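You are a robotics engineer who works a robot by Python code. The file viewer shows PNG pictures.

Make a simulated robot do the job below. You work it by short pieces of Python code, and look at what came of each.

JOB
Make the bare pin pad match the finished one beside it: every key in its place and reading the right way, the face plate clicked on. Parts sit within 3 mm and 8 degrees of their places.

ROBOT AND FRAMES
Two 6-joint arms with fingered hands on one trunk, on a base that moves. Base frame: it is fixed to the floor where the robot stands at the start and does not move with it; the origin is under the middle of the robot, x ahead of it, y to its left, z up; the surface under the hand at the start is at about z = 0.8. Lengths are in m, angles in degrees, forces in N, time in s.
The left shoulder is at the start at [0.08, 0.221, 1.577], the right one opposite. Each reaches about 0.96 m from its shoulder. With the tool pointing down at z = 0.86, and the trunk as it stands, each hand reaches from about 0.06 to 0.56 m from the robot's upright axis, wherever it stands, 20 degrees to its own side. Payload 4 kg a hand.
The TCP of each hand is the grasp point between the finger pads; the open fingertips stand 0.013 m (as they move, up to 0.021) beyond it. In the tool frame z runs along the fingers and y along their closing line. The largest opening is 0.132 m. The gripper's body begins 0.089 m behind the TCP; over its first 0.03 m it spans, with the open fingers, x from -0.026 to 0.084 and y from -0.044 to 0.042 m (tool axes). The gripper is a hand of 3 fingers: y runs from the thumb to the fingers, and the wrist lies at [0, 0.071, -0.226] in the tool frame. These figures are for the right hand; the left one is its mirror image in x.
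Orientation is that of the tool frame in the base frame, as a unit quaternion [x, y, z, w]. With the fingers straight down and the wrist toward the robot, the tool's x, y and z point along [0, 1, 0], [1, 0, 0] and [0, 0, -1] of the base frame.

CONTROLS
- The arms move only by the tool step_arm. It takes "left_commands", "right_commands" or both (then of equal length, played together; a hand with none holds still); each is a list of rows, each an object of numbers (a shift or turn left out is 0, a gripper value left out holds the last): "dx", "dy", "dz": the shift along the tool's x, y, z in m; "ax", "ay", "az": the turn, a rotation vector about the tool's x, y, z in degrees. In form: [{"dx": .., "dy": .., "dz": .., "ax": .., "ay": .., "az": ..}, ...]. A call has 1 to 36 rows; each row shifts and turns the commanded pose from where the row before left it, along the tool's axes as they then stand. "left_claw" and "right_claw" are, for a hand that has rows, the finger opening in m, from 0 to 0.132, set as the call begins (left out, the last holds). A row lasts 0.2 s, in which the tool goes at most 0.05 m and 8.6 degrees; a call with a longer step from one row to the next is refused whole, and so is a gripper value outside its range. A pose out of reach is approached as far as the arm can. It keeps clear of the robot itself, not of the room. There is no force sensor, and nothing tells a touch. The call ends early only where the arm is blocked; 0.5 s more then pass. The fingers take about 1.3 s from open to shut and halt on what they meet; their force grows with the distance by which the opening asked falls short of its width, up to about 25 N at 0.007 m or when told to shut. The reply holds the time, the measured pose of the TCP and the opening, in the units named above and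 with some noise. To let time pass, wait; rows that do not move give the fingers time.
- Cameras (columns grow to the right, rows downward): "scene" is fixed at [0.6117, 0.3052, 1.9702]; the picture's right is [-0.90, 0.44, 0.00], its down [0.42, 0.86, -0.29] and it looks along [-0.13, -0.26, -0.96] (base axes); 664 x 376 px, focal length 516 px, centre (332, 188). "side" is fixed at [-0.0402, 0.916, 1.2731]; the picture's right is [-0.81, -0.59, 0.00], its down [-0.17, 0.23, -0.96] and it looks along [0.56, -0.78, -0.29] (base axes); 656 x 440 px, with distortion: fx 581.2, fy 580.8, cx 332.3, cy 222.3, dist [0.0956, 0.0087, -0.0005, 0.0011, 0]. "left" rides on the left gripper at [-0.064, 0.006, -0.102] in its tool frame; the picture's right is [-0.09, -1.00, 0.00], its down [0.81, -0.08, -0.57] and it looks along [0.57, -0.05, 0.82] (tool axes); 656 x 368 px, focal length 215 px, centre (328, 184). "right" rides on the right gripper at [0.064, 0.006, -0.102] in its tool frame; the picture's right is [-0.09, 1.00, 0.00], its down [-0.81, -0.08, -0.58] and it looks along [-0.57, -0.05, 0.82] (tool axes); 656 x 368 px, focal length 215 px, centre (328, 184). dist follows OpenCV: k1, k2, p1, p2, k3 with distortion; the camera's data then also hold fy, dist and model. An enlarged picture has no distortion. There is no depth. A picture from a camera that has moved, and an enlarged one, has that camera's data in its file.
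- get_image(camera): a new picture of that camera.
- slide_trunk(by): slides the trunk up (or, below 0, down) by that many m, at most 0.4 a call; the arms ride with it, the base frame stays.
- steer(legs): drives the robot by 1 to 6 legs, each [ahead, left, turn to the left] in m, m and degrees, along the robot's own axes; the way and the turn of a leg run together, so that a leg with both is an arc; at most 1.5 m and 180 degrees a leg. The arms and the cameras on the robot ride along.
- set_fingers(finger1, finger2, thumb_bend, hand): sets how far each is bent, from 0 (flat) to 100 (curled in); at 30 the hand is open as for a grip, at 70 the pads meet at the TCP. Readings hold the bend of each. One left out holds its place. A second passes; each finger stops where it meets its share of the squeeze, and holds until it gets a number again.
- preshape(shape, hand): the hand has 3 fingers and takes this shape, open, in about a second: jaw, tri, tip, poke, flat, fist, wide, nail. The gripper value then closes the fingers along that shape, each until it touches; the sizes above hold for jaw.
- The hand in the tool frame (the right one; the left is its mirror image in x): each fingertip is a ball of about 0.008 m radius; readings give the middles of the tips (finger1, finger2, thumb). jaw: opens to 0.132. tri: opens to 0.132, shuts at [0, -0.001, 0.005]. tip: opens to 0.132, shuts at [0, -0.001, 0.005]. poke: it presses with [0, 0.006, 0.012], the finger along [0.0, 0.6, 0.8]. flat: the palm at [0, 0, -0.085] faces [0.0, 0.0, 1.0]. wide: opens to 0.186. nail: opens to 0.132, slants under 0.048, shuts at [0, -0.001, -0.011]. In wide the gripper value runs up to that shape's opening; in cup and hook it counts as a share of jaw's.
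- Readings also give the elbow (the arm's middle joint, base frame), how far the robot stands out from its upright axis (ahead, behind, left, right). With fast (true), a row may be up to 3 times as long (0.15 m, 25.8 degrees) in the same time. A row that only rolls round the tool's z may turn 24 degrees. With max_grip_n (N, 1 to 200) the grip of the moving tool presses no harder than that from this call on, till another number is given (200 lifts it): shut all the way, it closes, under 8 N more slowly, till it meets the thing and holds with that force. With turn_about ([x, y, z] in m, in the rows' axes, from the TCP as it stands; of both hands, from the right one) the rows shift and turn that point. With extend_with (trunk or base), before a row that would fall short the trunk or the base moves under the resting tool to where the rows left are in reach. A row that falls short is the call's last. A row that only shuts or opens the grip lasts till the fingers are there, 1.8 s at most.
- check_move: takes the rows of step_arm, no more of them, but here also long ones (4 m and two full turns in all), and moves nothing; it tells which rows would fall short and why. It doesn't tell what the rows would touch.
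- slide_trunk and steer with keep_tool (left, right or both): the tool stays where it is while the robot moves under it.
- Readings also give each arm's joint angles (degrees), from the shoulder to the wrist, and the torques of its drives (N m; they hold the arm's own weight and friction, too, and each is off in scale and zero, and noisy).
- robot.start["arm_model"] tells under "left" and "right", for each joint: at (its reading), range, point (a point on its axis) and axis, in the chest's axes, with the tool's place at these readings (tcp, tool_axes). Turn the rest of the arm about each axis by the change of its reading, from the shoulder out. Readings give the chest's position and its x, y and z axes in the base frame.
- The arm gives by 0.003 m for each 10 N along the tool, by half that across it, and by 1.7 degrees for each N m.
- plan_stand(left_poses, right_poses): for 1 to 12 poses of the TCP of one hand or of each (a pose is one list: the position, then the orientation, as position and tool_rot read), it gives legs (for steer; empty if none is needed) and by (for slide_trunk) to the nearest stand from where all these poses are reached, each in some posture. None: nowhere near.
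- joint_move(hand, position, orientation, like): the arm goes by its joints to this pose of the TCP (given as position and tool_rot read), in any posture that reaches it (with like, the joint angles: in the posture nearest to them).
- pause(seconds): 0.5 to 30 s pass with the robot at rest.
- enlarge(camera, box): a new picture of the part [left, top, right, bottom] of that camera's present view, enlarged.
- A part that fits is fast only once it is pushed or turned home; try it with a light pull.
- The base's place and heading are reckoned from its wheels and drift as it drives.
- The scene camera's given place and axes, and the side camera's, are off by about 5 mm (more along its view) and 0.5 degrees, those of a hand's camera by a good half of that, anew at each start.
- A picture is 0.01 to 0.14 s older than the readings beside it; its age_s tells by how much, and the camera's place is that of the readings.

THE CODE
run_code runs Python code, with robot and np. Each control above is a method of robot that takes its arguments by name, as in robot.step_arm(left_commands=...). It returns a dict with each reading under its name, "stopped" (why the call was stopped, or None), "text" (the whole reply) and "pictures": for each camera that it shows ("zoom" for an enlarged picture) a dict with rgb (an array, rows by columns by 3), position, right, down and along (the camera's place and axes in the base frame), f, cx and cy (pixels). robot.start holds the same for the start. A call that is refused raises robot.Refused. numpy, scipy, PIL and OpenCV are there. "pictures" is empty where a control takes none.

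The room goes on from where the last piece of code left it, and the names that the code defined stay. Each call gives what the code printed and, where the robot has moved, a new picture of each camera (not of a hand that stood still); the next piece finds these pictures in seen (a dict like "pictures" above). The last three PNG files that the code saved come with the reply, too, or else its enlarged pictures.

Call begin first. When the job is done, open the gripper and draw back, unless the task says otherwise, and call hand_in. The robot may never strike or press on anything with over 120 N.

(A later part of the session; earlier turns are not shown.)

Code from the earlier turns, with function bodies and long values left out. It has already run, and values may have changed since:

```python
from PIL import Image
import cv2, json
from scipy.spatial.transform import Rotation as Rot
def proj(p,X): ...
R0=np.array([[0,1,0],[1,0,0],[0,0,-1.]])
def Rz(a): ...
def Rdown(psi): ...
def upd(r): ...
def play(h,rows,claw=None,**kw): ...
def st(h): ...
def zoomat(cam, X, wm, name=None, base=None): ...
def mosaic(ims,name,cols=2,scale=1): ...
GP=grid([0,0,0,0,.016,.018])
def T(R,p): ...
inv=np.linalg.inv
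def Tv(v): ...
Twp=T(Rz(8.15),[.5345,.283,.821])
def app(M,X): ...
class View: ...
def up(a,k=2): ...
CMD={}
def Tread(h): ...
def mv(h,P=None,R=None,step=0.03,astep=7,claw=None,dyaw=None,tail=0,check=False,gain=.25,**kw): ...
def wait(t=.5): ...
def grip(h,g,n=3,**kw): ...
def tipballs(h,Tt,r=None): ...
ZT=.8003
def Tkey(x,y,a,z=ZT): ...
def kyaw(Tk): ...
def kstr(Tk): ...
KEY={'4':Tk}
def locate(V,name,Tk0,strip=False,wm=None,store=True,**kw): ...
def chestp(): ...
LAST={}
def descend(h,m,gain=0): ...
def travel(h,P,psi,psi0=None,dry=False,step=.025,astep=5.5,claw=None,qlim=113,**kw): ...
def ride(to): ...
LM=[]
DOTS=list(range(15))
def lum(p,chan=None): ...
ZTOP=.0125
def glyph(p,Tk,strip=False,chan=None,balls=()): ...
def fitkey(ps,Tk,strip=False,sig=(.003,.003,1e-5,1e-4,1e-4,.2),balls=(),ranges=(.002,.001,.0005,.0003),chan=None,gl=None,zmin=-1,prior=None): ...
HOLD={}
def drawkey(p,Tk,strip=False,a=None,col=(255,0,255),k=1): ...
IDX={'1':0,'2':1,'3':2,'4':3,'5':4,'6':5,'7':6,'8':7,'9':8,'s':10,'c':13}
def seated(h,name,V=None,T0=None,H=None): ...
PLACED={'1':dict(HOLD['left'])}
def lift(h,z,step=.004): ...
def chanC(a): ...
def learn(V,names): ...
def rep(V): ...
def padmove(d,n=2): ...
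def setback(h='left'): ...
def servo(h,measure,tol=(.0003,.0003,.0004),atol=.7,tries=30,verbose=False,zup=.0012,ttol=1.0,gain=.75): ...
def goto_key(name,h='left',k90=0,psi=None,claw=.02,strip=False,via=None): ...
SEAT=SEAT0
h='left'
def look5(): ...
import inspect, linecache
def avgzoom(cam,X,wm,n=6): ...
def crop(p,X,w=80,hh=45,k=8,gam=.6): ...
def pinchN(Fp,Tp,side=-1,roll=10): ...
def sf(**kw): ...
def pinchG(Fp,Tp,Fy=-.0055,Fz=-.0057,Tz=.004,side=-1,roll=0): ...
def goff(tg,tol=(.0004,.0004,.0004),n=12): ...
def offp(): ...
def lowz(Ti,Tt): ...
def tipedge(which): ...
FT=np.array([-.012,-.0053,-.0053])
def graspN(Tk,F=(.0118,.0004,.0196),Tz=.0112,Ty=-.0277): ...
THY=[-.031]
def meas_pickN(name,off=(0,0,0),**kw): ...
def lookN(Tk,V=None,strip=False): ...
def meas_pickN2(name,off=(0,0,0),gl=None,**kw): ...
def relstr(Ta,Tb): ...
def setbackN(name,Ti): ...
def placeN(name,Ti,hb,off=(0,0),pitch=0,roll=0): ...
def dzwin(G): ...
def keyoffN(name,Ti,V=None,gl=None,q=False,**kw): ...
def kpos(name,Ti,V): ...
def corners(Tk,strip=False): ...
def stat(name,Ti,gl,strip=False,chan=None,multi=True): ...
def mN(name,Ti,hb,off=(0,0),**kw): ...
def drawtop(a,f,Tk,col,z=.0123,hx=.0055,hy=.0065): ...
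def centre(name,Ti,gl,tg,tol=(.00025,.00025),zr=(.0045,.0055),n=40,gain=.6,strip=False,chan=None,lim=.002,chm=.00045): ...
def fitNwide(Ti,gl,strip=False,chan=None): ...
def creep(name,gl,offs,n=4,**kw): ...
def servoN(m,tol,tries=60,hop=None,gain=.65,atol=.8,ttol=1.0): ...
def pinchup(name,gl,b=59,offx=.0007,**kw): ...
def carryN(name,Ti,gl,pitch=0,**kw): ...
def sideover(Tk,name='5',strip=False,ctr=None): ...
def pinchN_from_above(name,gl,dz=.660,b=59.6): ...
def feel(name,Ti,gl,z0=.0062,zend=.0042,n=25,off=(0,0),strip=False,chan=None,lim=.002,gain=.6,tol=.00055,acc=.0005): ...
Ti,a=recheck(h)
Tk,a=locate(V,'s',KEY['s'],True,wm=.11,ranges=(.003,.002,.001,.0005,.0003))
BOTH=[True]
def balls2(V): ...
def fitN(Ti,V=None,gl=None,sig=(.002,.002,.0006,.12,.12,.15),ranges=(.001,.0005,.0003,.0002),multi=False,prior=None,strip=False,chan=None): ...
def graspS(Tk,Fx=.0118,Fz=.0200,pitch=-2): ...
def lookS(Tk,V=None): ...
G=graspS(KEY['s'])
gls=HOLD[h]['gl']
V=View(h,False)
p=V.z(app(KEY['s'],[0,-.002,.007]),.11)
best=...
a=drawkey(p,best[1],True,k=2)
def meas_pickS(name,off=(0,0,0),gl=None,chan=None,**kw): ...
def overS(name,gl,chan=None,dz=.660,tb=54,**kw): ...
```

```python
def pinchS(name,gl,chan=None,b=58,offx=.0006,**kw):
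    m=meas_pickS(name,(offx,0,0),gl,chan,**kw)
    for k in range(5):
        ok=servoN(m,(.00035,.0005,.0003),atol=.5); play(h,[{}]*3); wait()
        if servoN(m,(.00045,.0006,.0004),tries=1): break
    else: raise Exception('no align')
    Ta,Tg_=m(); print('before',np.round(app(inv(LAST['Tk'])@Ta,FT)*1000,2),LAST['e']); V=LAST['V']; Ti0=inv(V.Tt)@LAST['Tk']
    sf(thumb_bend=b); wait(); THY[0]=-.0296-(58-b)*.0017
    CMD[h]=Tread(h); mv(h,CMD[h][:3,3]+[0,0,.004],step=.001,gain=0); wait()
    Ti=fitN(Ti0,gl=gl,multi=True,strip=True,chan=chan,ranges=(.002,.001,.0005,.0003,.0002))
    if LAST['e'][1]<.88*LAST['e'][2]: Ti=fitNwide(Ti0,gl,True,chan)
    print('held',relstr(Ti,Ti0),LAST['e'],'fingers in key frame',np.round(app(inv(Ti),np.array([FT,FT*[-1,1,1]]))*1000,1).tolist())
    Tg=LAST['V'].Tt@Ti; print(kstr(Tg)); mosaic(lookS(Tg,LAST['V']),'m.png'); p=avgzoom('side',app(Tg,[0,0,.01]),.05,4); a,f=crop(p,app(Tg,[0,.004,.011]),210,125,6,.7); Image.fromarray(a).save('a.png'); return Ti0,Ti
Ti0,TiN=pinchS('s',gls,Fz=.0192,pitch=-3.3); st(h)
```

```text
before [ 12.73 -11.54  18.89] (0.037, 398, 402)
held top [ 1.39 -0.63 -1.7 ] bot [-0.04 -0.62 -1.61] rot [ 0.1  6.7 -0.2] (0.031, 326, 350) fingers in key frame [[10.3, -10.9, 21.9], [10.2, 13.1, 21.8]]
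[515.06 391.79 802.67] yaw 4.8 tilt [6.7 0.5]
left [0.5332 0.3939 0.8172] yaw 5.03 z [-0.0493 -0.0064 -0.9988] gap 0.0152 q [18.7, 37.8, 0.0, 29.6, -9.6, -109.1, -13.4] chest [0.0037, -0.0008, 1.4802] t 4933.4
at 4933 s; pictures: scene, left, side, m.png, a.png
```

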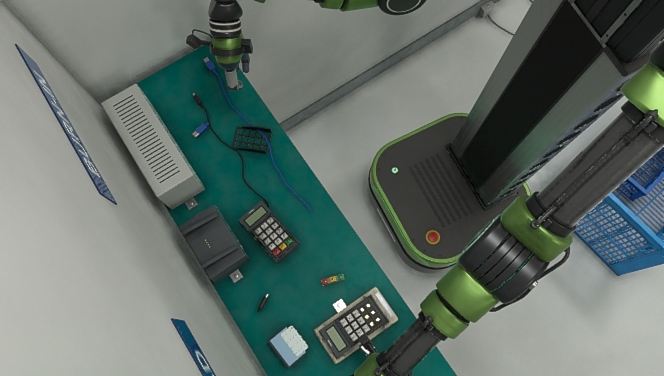

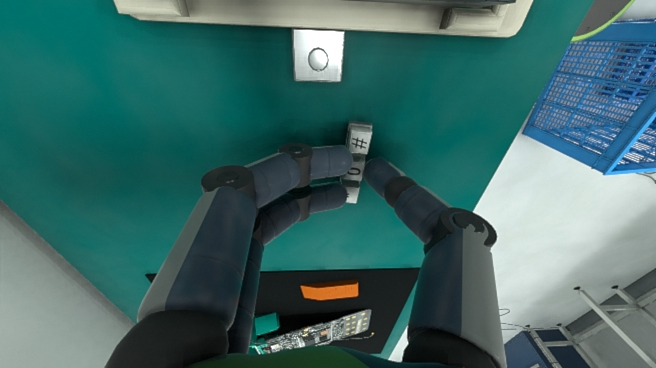

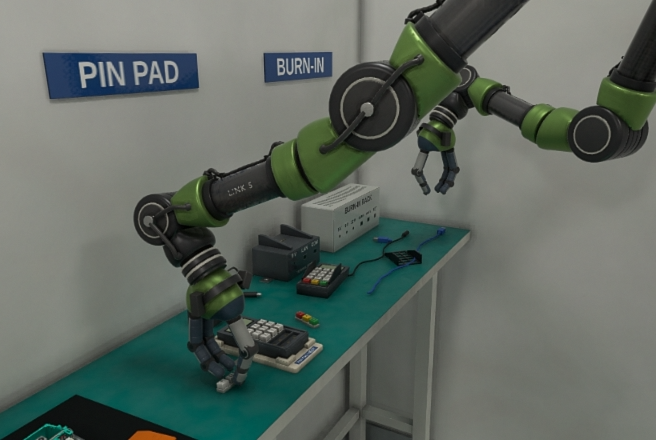

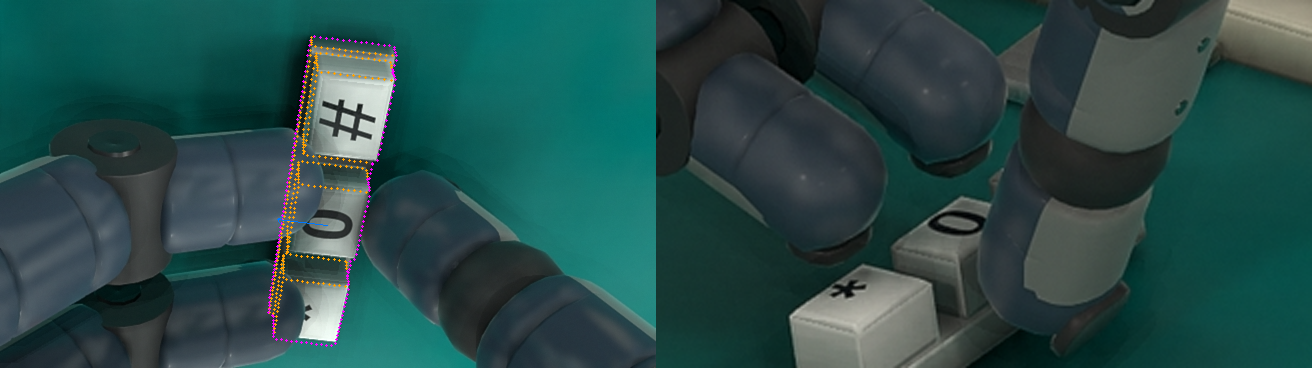

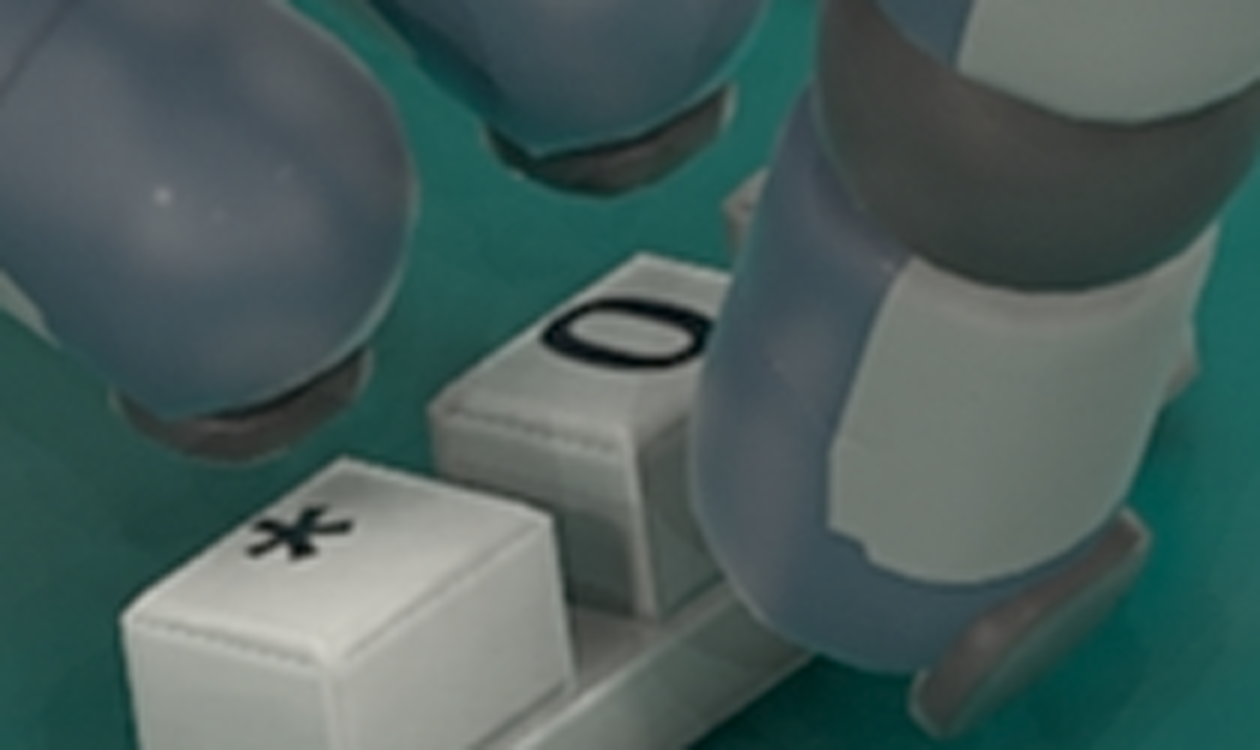

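```python
sf(thumb_bend=55); THY[0]=-.033; wait(); GS=dict(Fx=.0107,Fz=.0193,pitch=-3.)
print(servoN(meas_pickS('s',(.0018,0,.0025),gls,**GS),(.0005,.0005,.0006),atol=.5)); CMD[h]=Tread(h); descend(h,meas_pickS('s',(.0018,0,0),gls,**GS))
Ti0,TiN=pinchS('s',gls,b=59,offx=.0006,**GS); st(h)
```

```text
True
before [ 11.43 -12.47  19.51] (0.037, 361, 367)
held top [ 1.12 -0.04  0.36] bot [ 1.13 -0.36  0.37] rot [-1.5 -0.   0.6] (0.022, 314, 325) fingers in key frame [[10.2, -12.7, 18.8], [10.3, 11.3, 19.4]]
[514.54 391.43 803.87] yaw 5.4 tilt [-0.2  1.4]
left [0.5308 0.3922 0.8176] yaw 4.94 z [-0.0507 -0.005  -0.9987] gap 0.0116 q [18.7, 36.6, 0.0, 31.8, -9.7, -110.1, -13.6] chest [0.0037, -0.0008, 1.4802] t 4943.6
at 4944 s; pictures: scene, left, side, m.png, a.png
```

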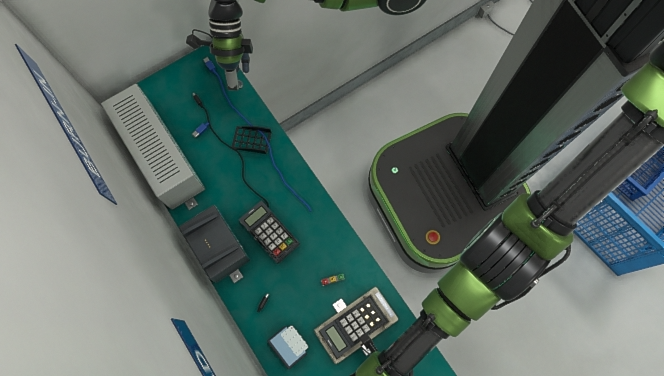

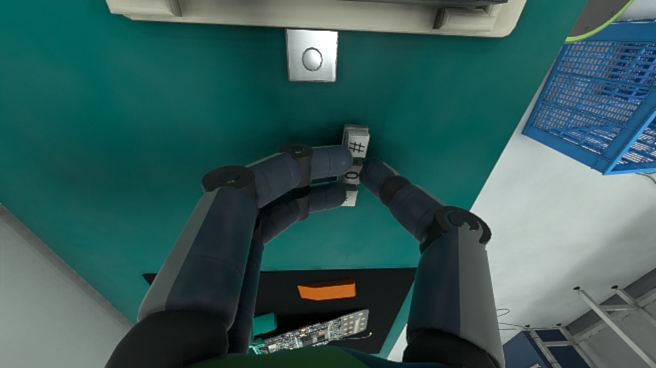

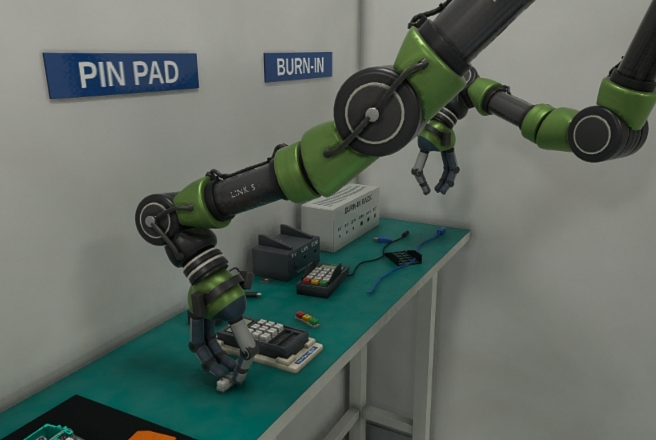

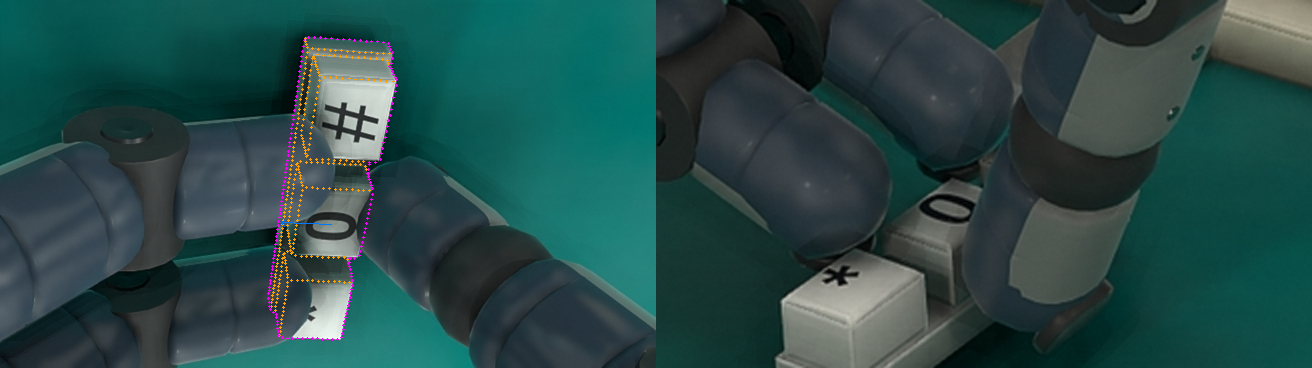

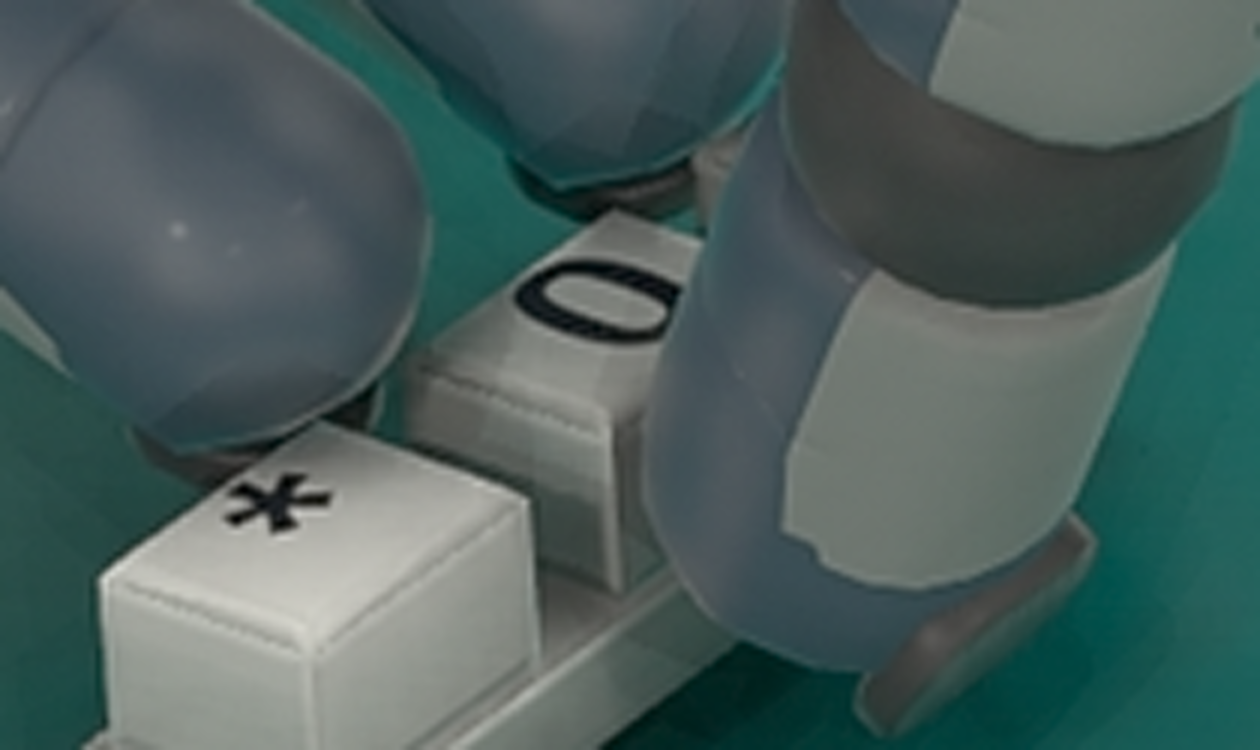

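```python
wait(3); T2=fitN(TiN,gl=gls,strip=True); print(relstr(T2,TiN),LAST['e'],IDX['s'],GP[IDX['s']]); TiN=T2
carryN('s',TiN,gls,pitch=0,strip=True); Tk=keyoffN('s',TiN,gl=gls,strip=True,sig=(.002,.002,.00005,.12,.12,.15)); mosaic(lookS(LAST['Tk'],LAST['V']),'m.png'); pS=sideover(LAST['Tk'],'s',True,ctr=app(Twp,[-.008,.010,.014]))
```

```text
top [ 0.01 -0.03  0.06] bot [ 0.02 -0.03  0.06] rot [-0. -0. -0.] (0.02, 314, 325) 10 [-0.016  0.     0.   ]
window (np.float64(0.67), np.float64(0.69))
off well [ 0.55 -0.15 28.65] yaw -0.3 tilt [-0.   0.2] | in hand top [ 0.01 -0.06  0.11] bot [ 0.05 -0.08  0.11] rot [-0.1 -0.2 -0. ] (0.023, 304, 325) (1, 10) 0.12
off well [ 0.19 -0.29 16.61] yaw -0.3 tilt [-0.1 -0.1] | in hand top [ 0.02 -0.06  0.11] bot [ 0.08 -0.07  0.11] rot [-0.1 -0.3 -0. ] (0.02, 308, 325) (1, 9) 0.16
True
True
left [0.5341 0.282  0.8416] yaw 7.52 z [-0.0598  0.0259 -0.9979] gap 0.0116 q [6.8, 32.0, 0.0, 37.4, -1.0, -112.4, 1.3] chest [0.0043, 0.0001, 1.5189] t 4965.1
off well [ 0.17 -0.04  8.19] yaw -0.3 tilt [-0.2 -0.2] | in hand top [-0. -0.  0.] bot [ 0.07 -0.01  0.  ] rot [-0.  -0.3 -0.1] (0.024, 308, 325) (1, 8) 0.14
at 4965 s; pictures: scene, right, left, side, m.png, a.png
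```

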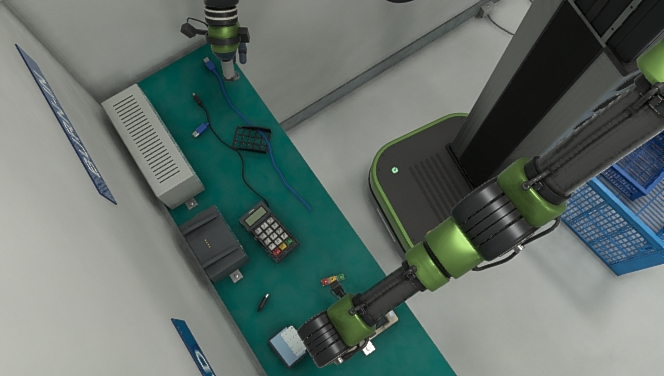

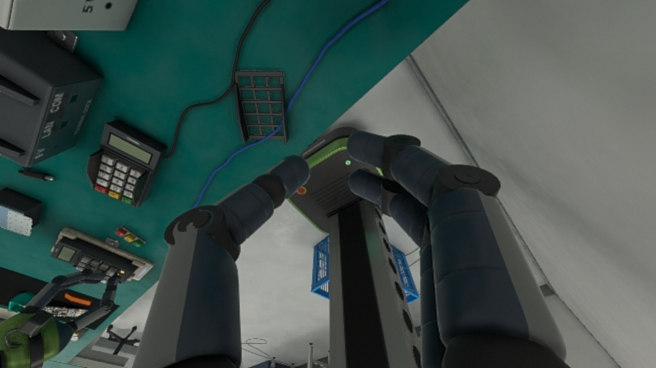

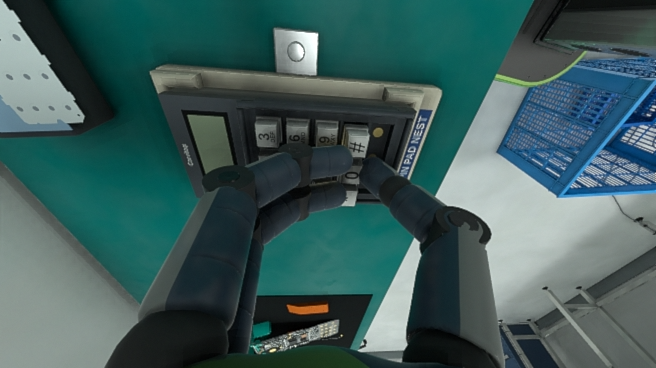

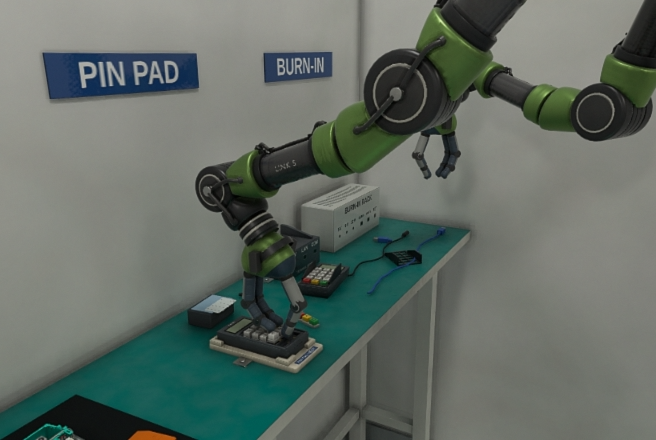

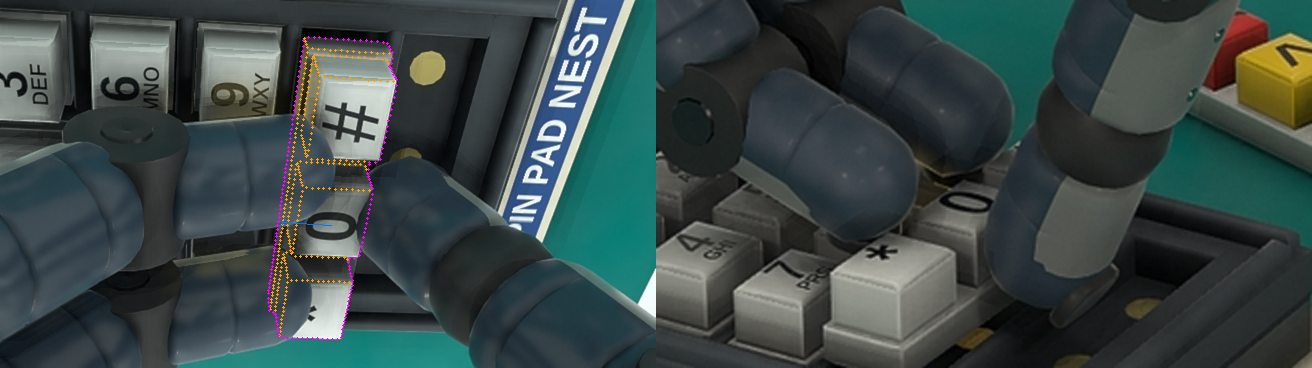

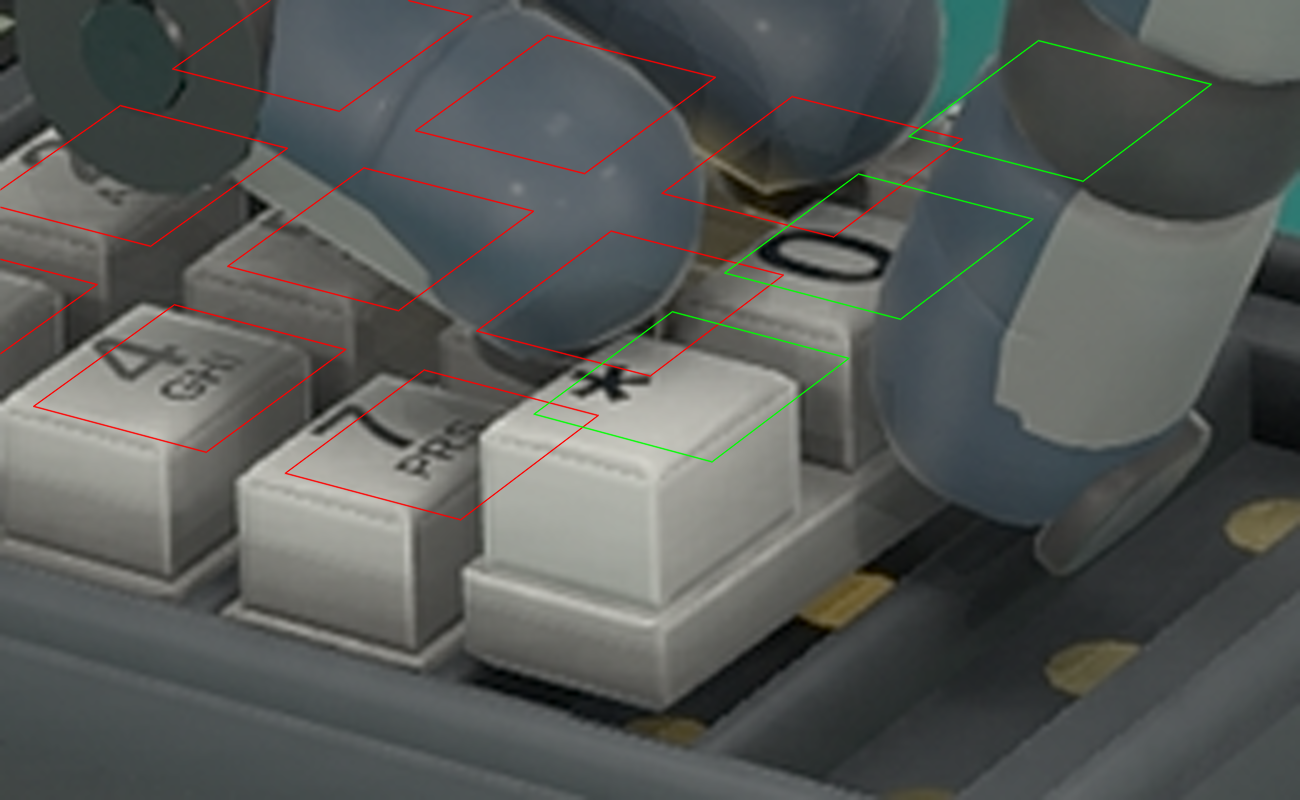

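```python
V=View(h); Tk=V.Tt@fitN(TiN,V,gls,strip=True,sig=(.002,.002,.00005,.12,.12,.15))
p=V.z(app(Twp,[-.018,-.018,.006]),.055); a=up(np.clip((p['rgb']/255.)**.6*255,0,255).astype(np.uint8),2)
def poly(a,u,col): cv2.polylines(a,[np.round(np.array(u)*16).astype(np.int32)],True,col,1,cv2.LINE_AA,4)
for x0 in(-.016,-.032): poly(a,proj(p,app(Twp,np.array([[x0+sx*.00665,sy*.02565,.0055] for sx,sy in((1,1),(1,-1),(-1,-1),(-1,1))])))*2-.5,(255,0,0))
th=np.linspace(0,2*np.pi,40); circ=np.c_[np.cos(th),np.sin(th),0*th]*.003
for i in range(9,15): poly(a,proj(p,app(Twp,GP[i]+circ))*2-.5,(255,0,0))
poly(a,proj(p,app(Tk,np.array([[sx*.00635,sy*.02535,0] for sx,sy in((1,1),(1,-1),(-1,-1),(-1,1))])))*2-.5,(0,255,0)); Image.fromarray(a).save('b.png')
c=app(Twp,[-.022,.004,.008]); pS=avgzoom('side',c,.05,5); a,f=crop(pS,c,260,160,5,.7)
for i in range(9,15): poly(a,f(app(Twp,GP[i]+circ)),(255,0,0))
for k in(-1,0,1): drawtop(a,f,Tk@T(np.eye(3),[0,k*.018,0]),(0,255,0))
drawtop(a,f,Tk,(0,255,255),0,.00635,.02535); drawtop(a,f,Twp@T(np.eye(3),GP[6]+[0,0,.00108]),(255,0,0)); Image.fromarray(a).save('a.png'); rep(V)
```

```text
(1, 8) 0.136 [534.   282.19 842.62] {'d14': [-0.8, 0.6], 'L1': [-0.0, 0.3], 'L3': [-0.2, 0.2], 'L4': [-0.1, -0.4], 'L5': [0.1, -0.1], 'L6': [0.1, -0.1], 'L7': [-0.0, -0.2], 'L13': [0.4, 0.4], '30': [0.2, -0.1]}
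at 4965 s; pictures: b.png, a.png
```

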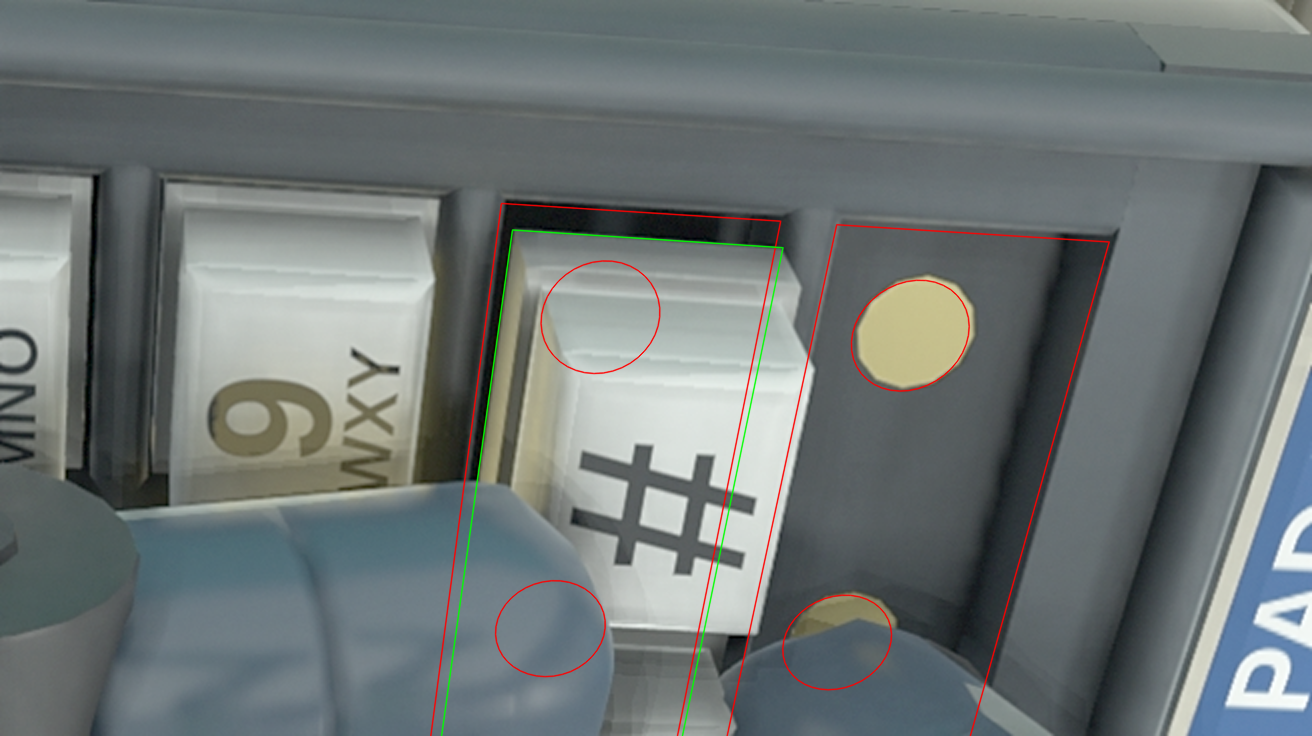

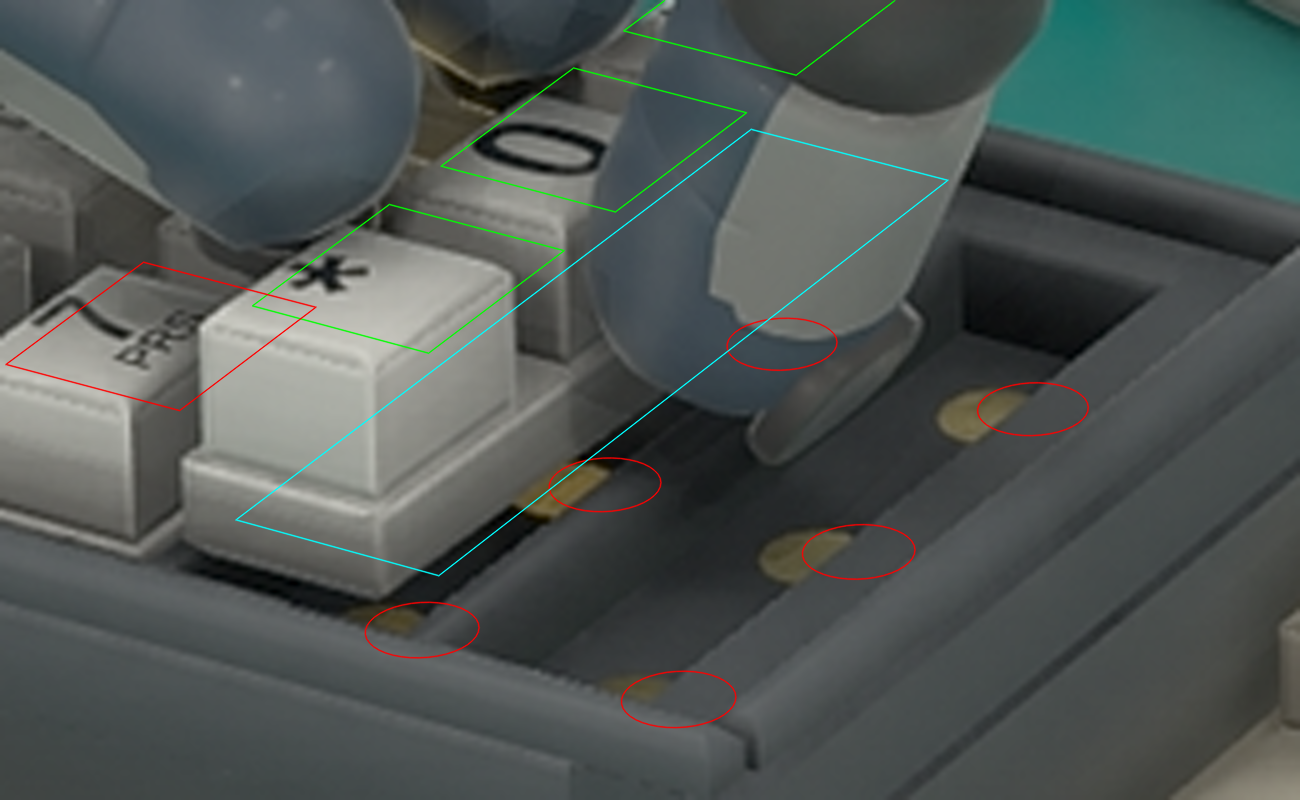

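```python
TiS=TiN@T(Rz(-.15),[.0003,.0004,-.0005])
print(servo(h,mN('s',TiS,.0075),tol=(.0006,.0006,.0006),atol=.15,ttol=.4,tries=14)); Tk=keyoffN('s',TiN,gl=gls,strip=True,sig=(.002,.002,.00005,.12,.12,.15))
print(feel('s',TiN,gls,z0=.0066,zend=.0047,n=22,off=(-.0003,-.0004),strip=True))
def sidedots(Tk,c=(-.022,.004,.008)):
    c=app(Twp,c); pS=avgzoom('side',c,.05,5); a,f=crop(pS,c,260,160,5,.7)
    for i in DOTS: poly(a,f(app(Twp,GP[i]+circ)),(255,0,0))
    for k in(-1,0,1): drawtop(a,f,Tk@T(np.eye(3),[0,k*.018,0]),(0,255,0))
    drawtop(a,f,Twp@T(np.eye(3),GP[6]+[0,0,.00108]),(255,0,0)); Image.fromarray(a).save('a.png')
sidedots(LAST['Tk']); mosaic(lookS(LAST['Tk'],LAST['V']),'m.png')
```

```text
True
off well [-0.34 -0.35  7.8 ] yaw 0.0 tilt [-0.1  0.4] | in hand top [-0.01 -0.01  0.01] bot [ 0.08 -0.05  0.01] rot [-0.2 -0.4 -0.1] (0.025, 310, 325) (1, 8) 0.14
0 zt 6.6 hand [-0.42 -0.3   7.8 ] ch 0.18 key [-0.34 -0.35  7.82] rot [-0.3 -0.1  0. ] cz [8.  7.7 8.  7.7] (310, 325)
1 zt 6.6 hand [-0.44 -0.31  7.75] ch 0.18 key [-0.37 -0.37  7.77] rot [-0.4 -0.1  0. ] cz [7.9 7.6 7.9 7.6] (310, 325)
2 zt 6.6 hand [-0.44 -0.31  7.75] ch 0.18 key [-0.37 -0.38  7.77] rot [-0.4 -0.1  0. ] cz [7.9 7.6 7.9 7.6] (311, 325)
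3 zt 6.6 hand [-0.04 -0.18  6.84] ch 0.17 key [ 0.01 -0.25  6.86] rot [-0.3  0.   0. ] cz [7.  6.7 7.  6.7] (309, 325)
4 zt 6.3 hand [ 0.23 -0.19  4.99] ch 0.49 key [-0.16 -0.05  4.99] rot [0.2 0.9 0.3] cz [5.  5.2 4.8 5. ] (280, 328)
in
at 4985 s; pictures: scene, left, side, a.png, m.png
```

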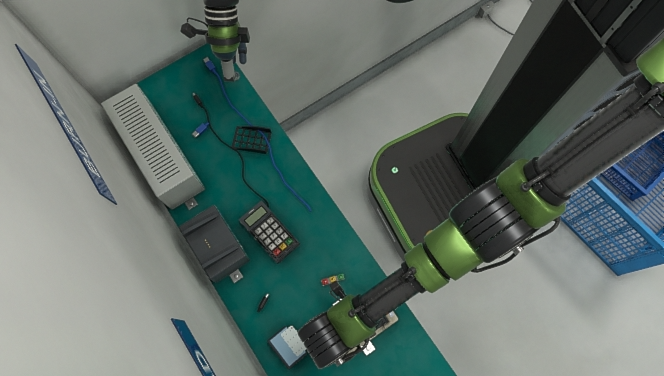

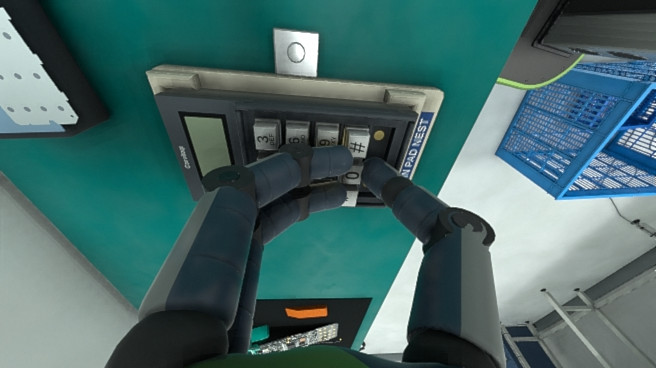

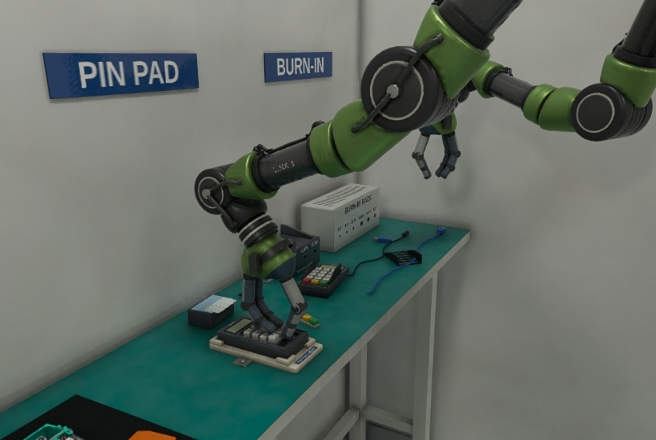

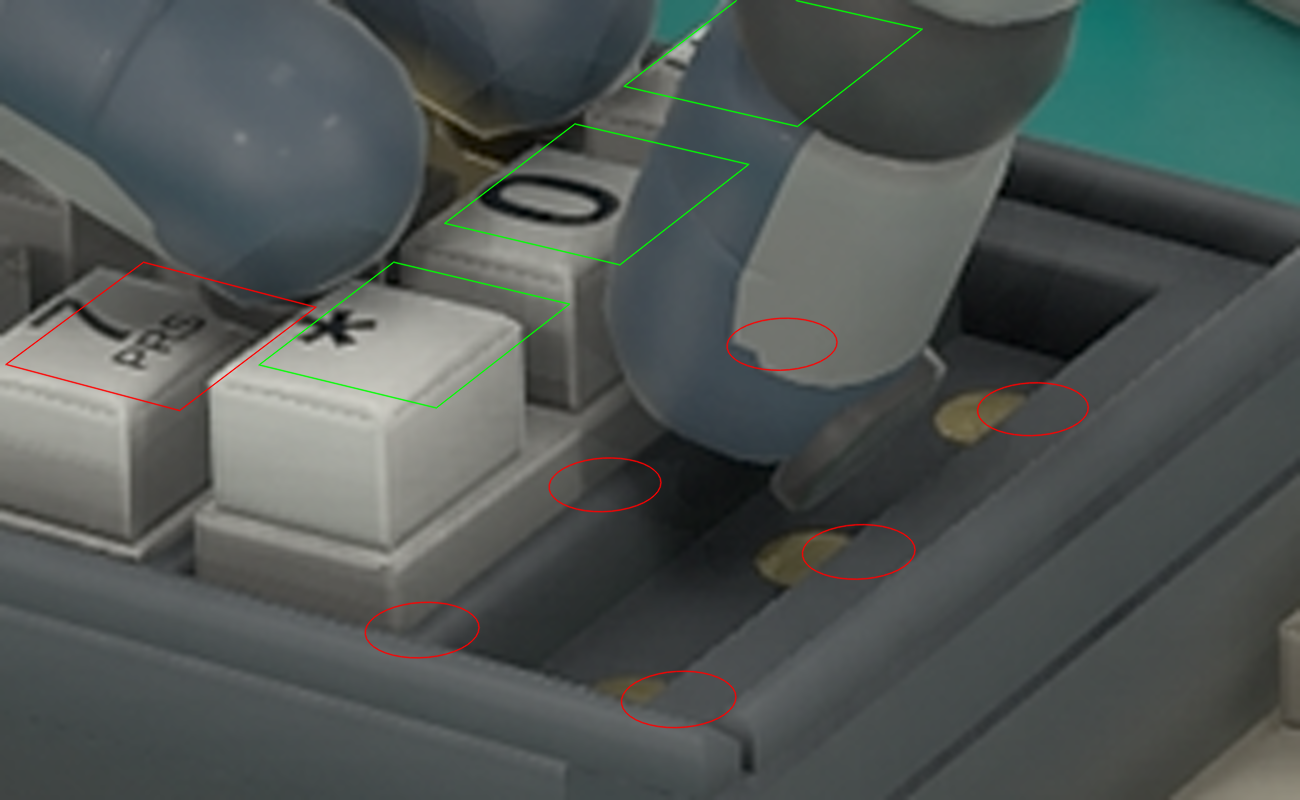

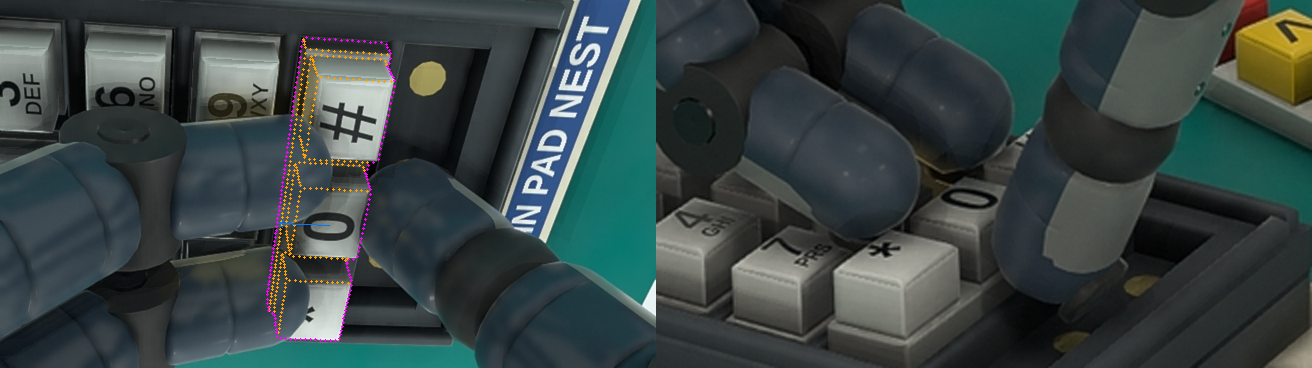

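```python
sf(thumb_bend=56); wait(); ps,_=zoomat('side',app(Twp,[-.008,0,.012]),.05); ims=[up(ps['rgb'][128:312,164:492],2)]
CMD[h]=Tread(h); padmove([0,0,.006],3); ride(chestp()[2]+.016); wait(); play(h,[{}],None,max_grip_n=200); upd(robot.preshape(shape='tip',hand='left')); grip(h,.075,6); wait()
HOLD[h]=dict(name='s',Ti=TiN,Ti0=Ti0,gl=gls,strip=True,chan=None); PLACED['s']=dict(HOLD[h])
for i in (9,10,11):
    if i in DOTS: DOTS.remove(i)
V=View(h); print(V.n,V.err); Tk,a=seated(h,'s',V,T(np.eye(3),GP[10]+[0,0,SEAT]))
ps,_=zoomat('side',app(Twp,[.0,0,.012]),.05); mosaic(ims+[a,V.z(Twp[:3,3],.13)['rgb'],up(ps['rgb'][128:312,164:492],2)],'m.png'); st(h)
```

```text
(3, 17) 0.231
s rel. to seat: top [-0.35  0.09  0.67] yaw 0.2 tilt [-1.3  0.3] (0.022, 357, 369)
left [0.5341 0.2817 0.8627] yaw 7.91 z [-0.0607  0.0185 -0.998 ] gap 0.074 q [7.0, 31.2, 0.0, 40.1, -0.7, -114.5, 1.3] chest [0.0053, -0.0, 1.5314] t 4994.1
at 4994 s; pictures: scene, right, left, side, m.png
```

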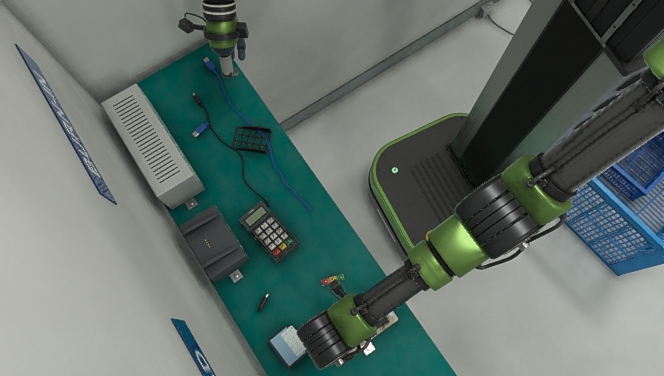

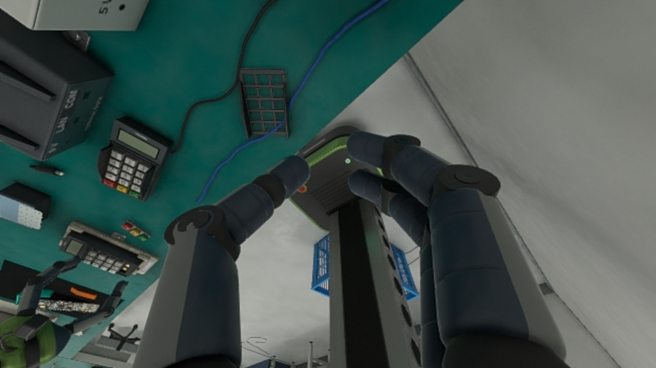

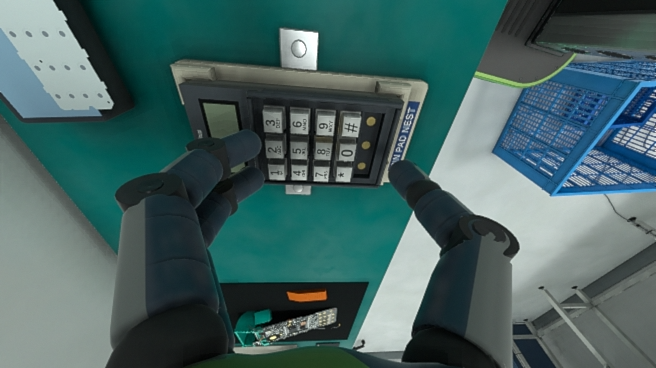

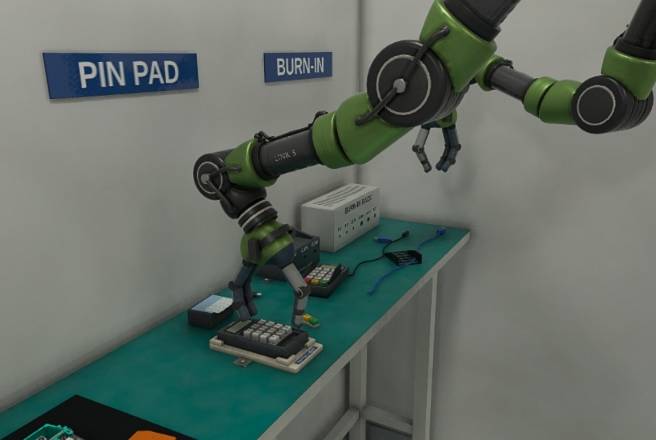

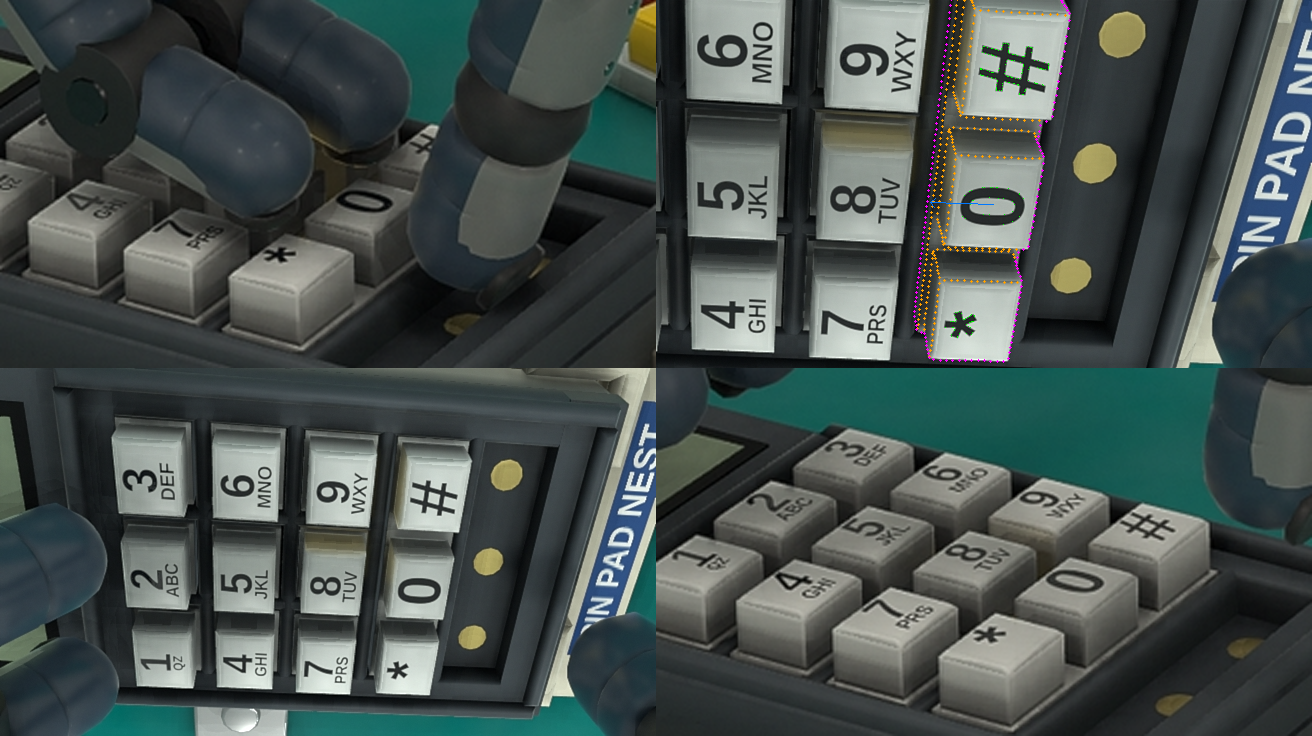

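```python
CMD[h]=Tread(h); mv(h,[.528,.282,.858],Rdown(8),step=.006,gain=0); grip(h,.11,6); wait()
LM0=list(LM); LM[:]=[L for L in LM if 'key' not in L]; V=View(h); rep(V); S0=SEAT; SEAT=.01338-ZTOP
if sum(V.n)>=9: learn(V,'123456789s')
else: LM[:]=LM0; learn(View(h),'s')
SEAT=S0; V=View(h); print(V.n,V.err,len(LM)); grip(h,.024,6)
ride(chestp()[2]+.03); CMD[h]=Tread(h); lift(h,chestp()[2]-.69,.006); print(CMD[h][2,3]); travel(h,[.535,.2,CMD[h][2,3]],-60); wait()
a=goto_key('c',strip=True,claw=.024); mosaic([a],'m.png'); st(h); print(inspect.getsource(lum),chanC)
```

```text
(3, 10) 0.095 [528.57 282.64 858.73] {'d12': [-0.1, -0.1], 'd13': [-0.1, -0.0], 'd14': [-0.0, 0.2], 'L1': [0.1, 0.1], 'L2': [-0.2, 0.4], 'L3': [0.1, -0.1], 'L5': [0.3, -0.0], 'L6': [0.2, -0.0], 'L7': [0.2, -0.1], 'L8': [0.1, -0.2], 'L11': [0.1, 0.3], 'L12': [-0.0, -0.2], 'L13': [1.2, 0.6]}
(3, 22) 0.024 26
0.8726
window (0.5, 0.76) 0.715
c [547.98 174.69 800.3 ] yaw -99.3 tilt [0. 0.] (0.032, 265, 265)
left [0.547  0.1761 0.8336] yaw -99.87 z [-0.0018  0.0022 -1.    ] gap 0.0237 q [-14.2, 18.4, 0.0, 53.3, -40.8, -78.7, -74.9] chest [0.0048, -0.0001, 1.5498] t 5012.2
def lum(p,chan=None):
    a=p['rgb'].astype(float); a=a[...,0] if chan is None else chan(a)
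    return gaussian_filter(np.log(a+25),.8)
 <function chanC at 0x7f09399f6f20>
at 5012 s; pictures: scene, right, left, side, m.png
```

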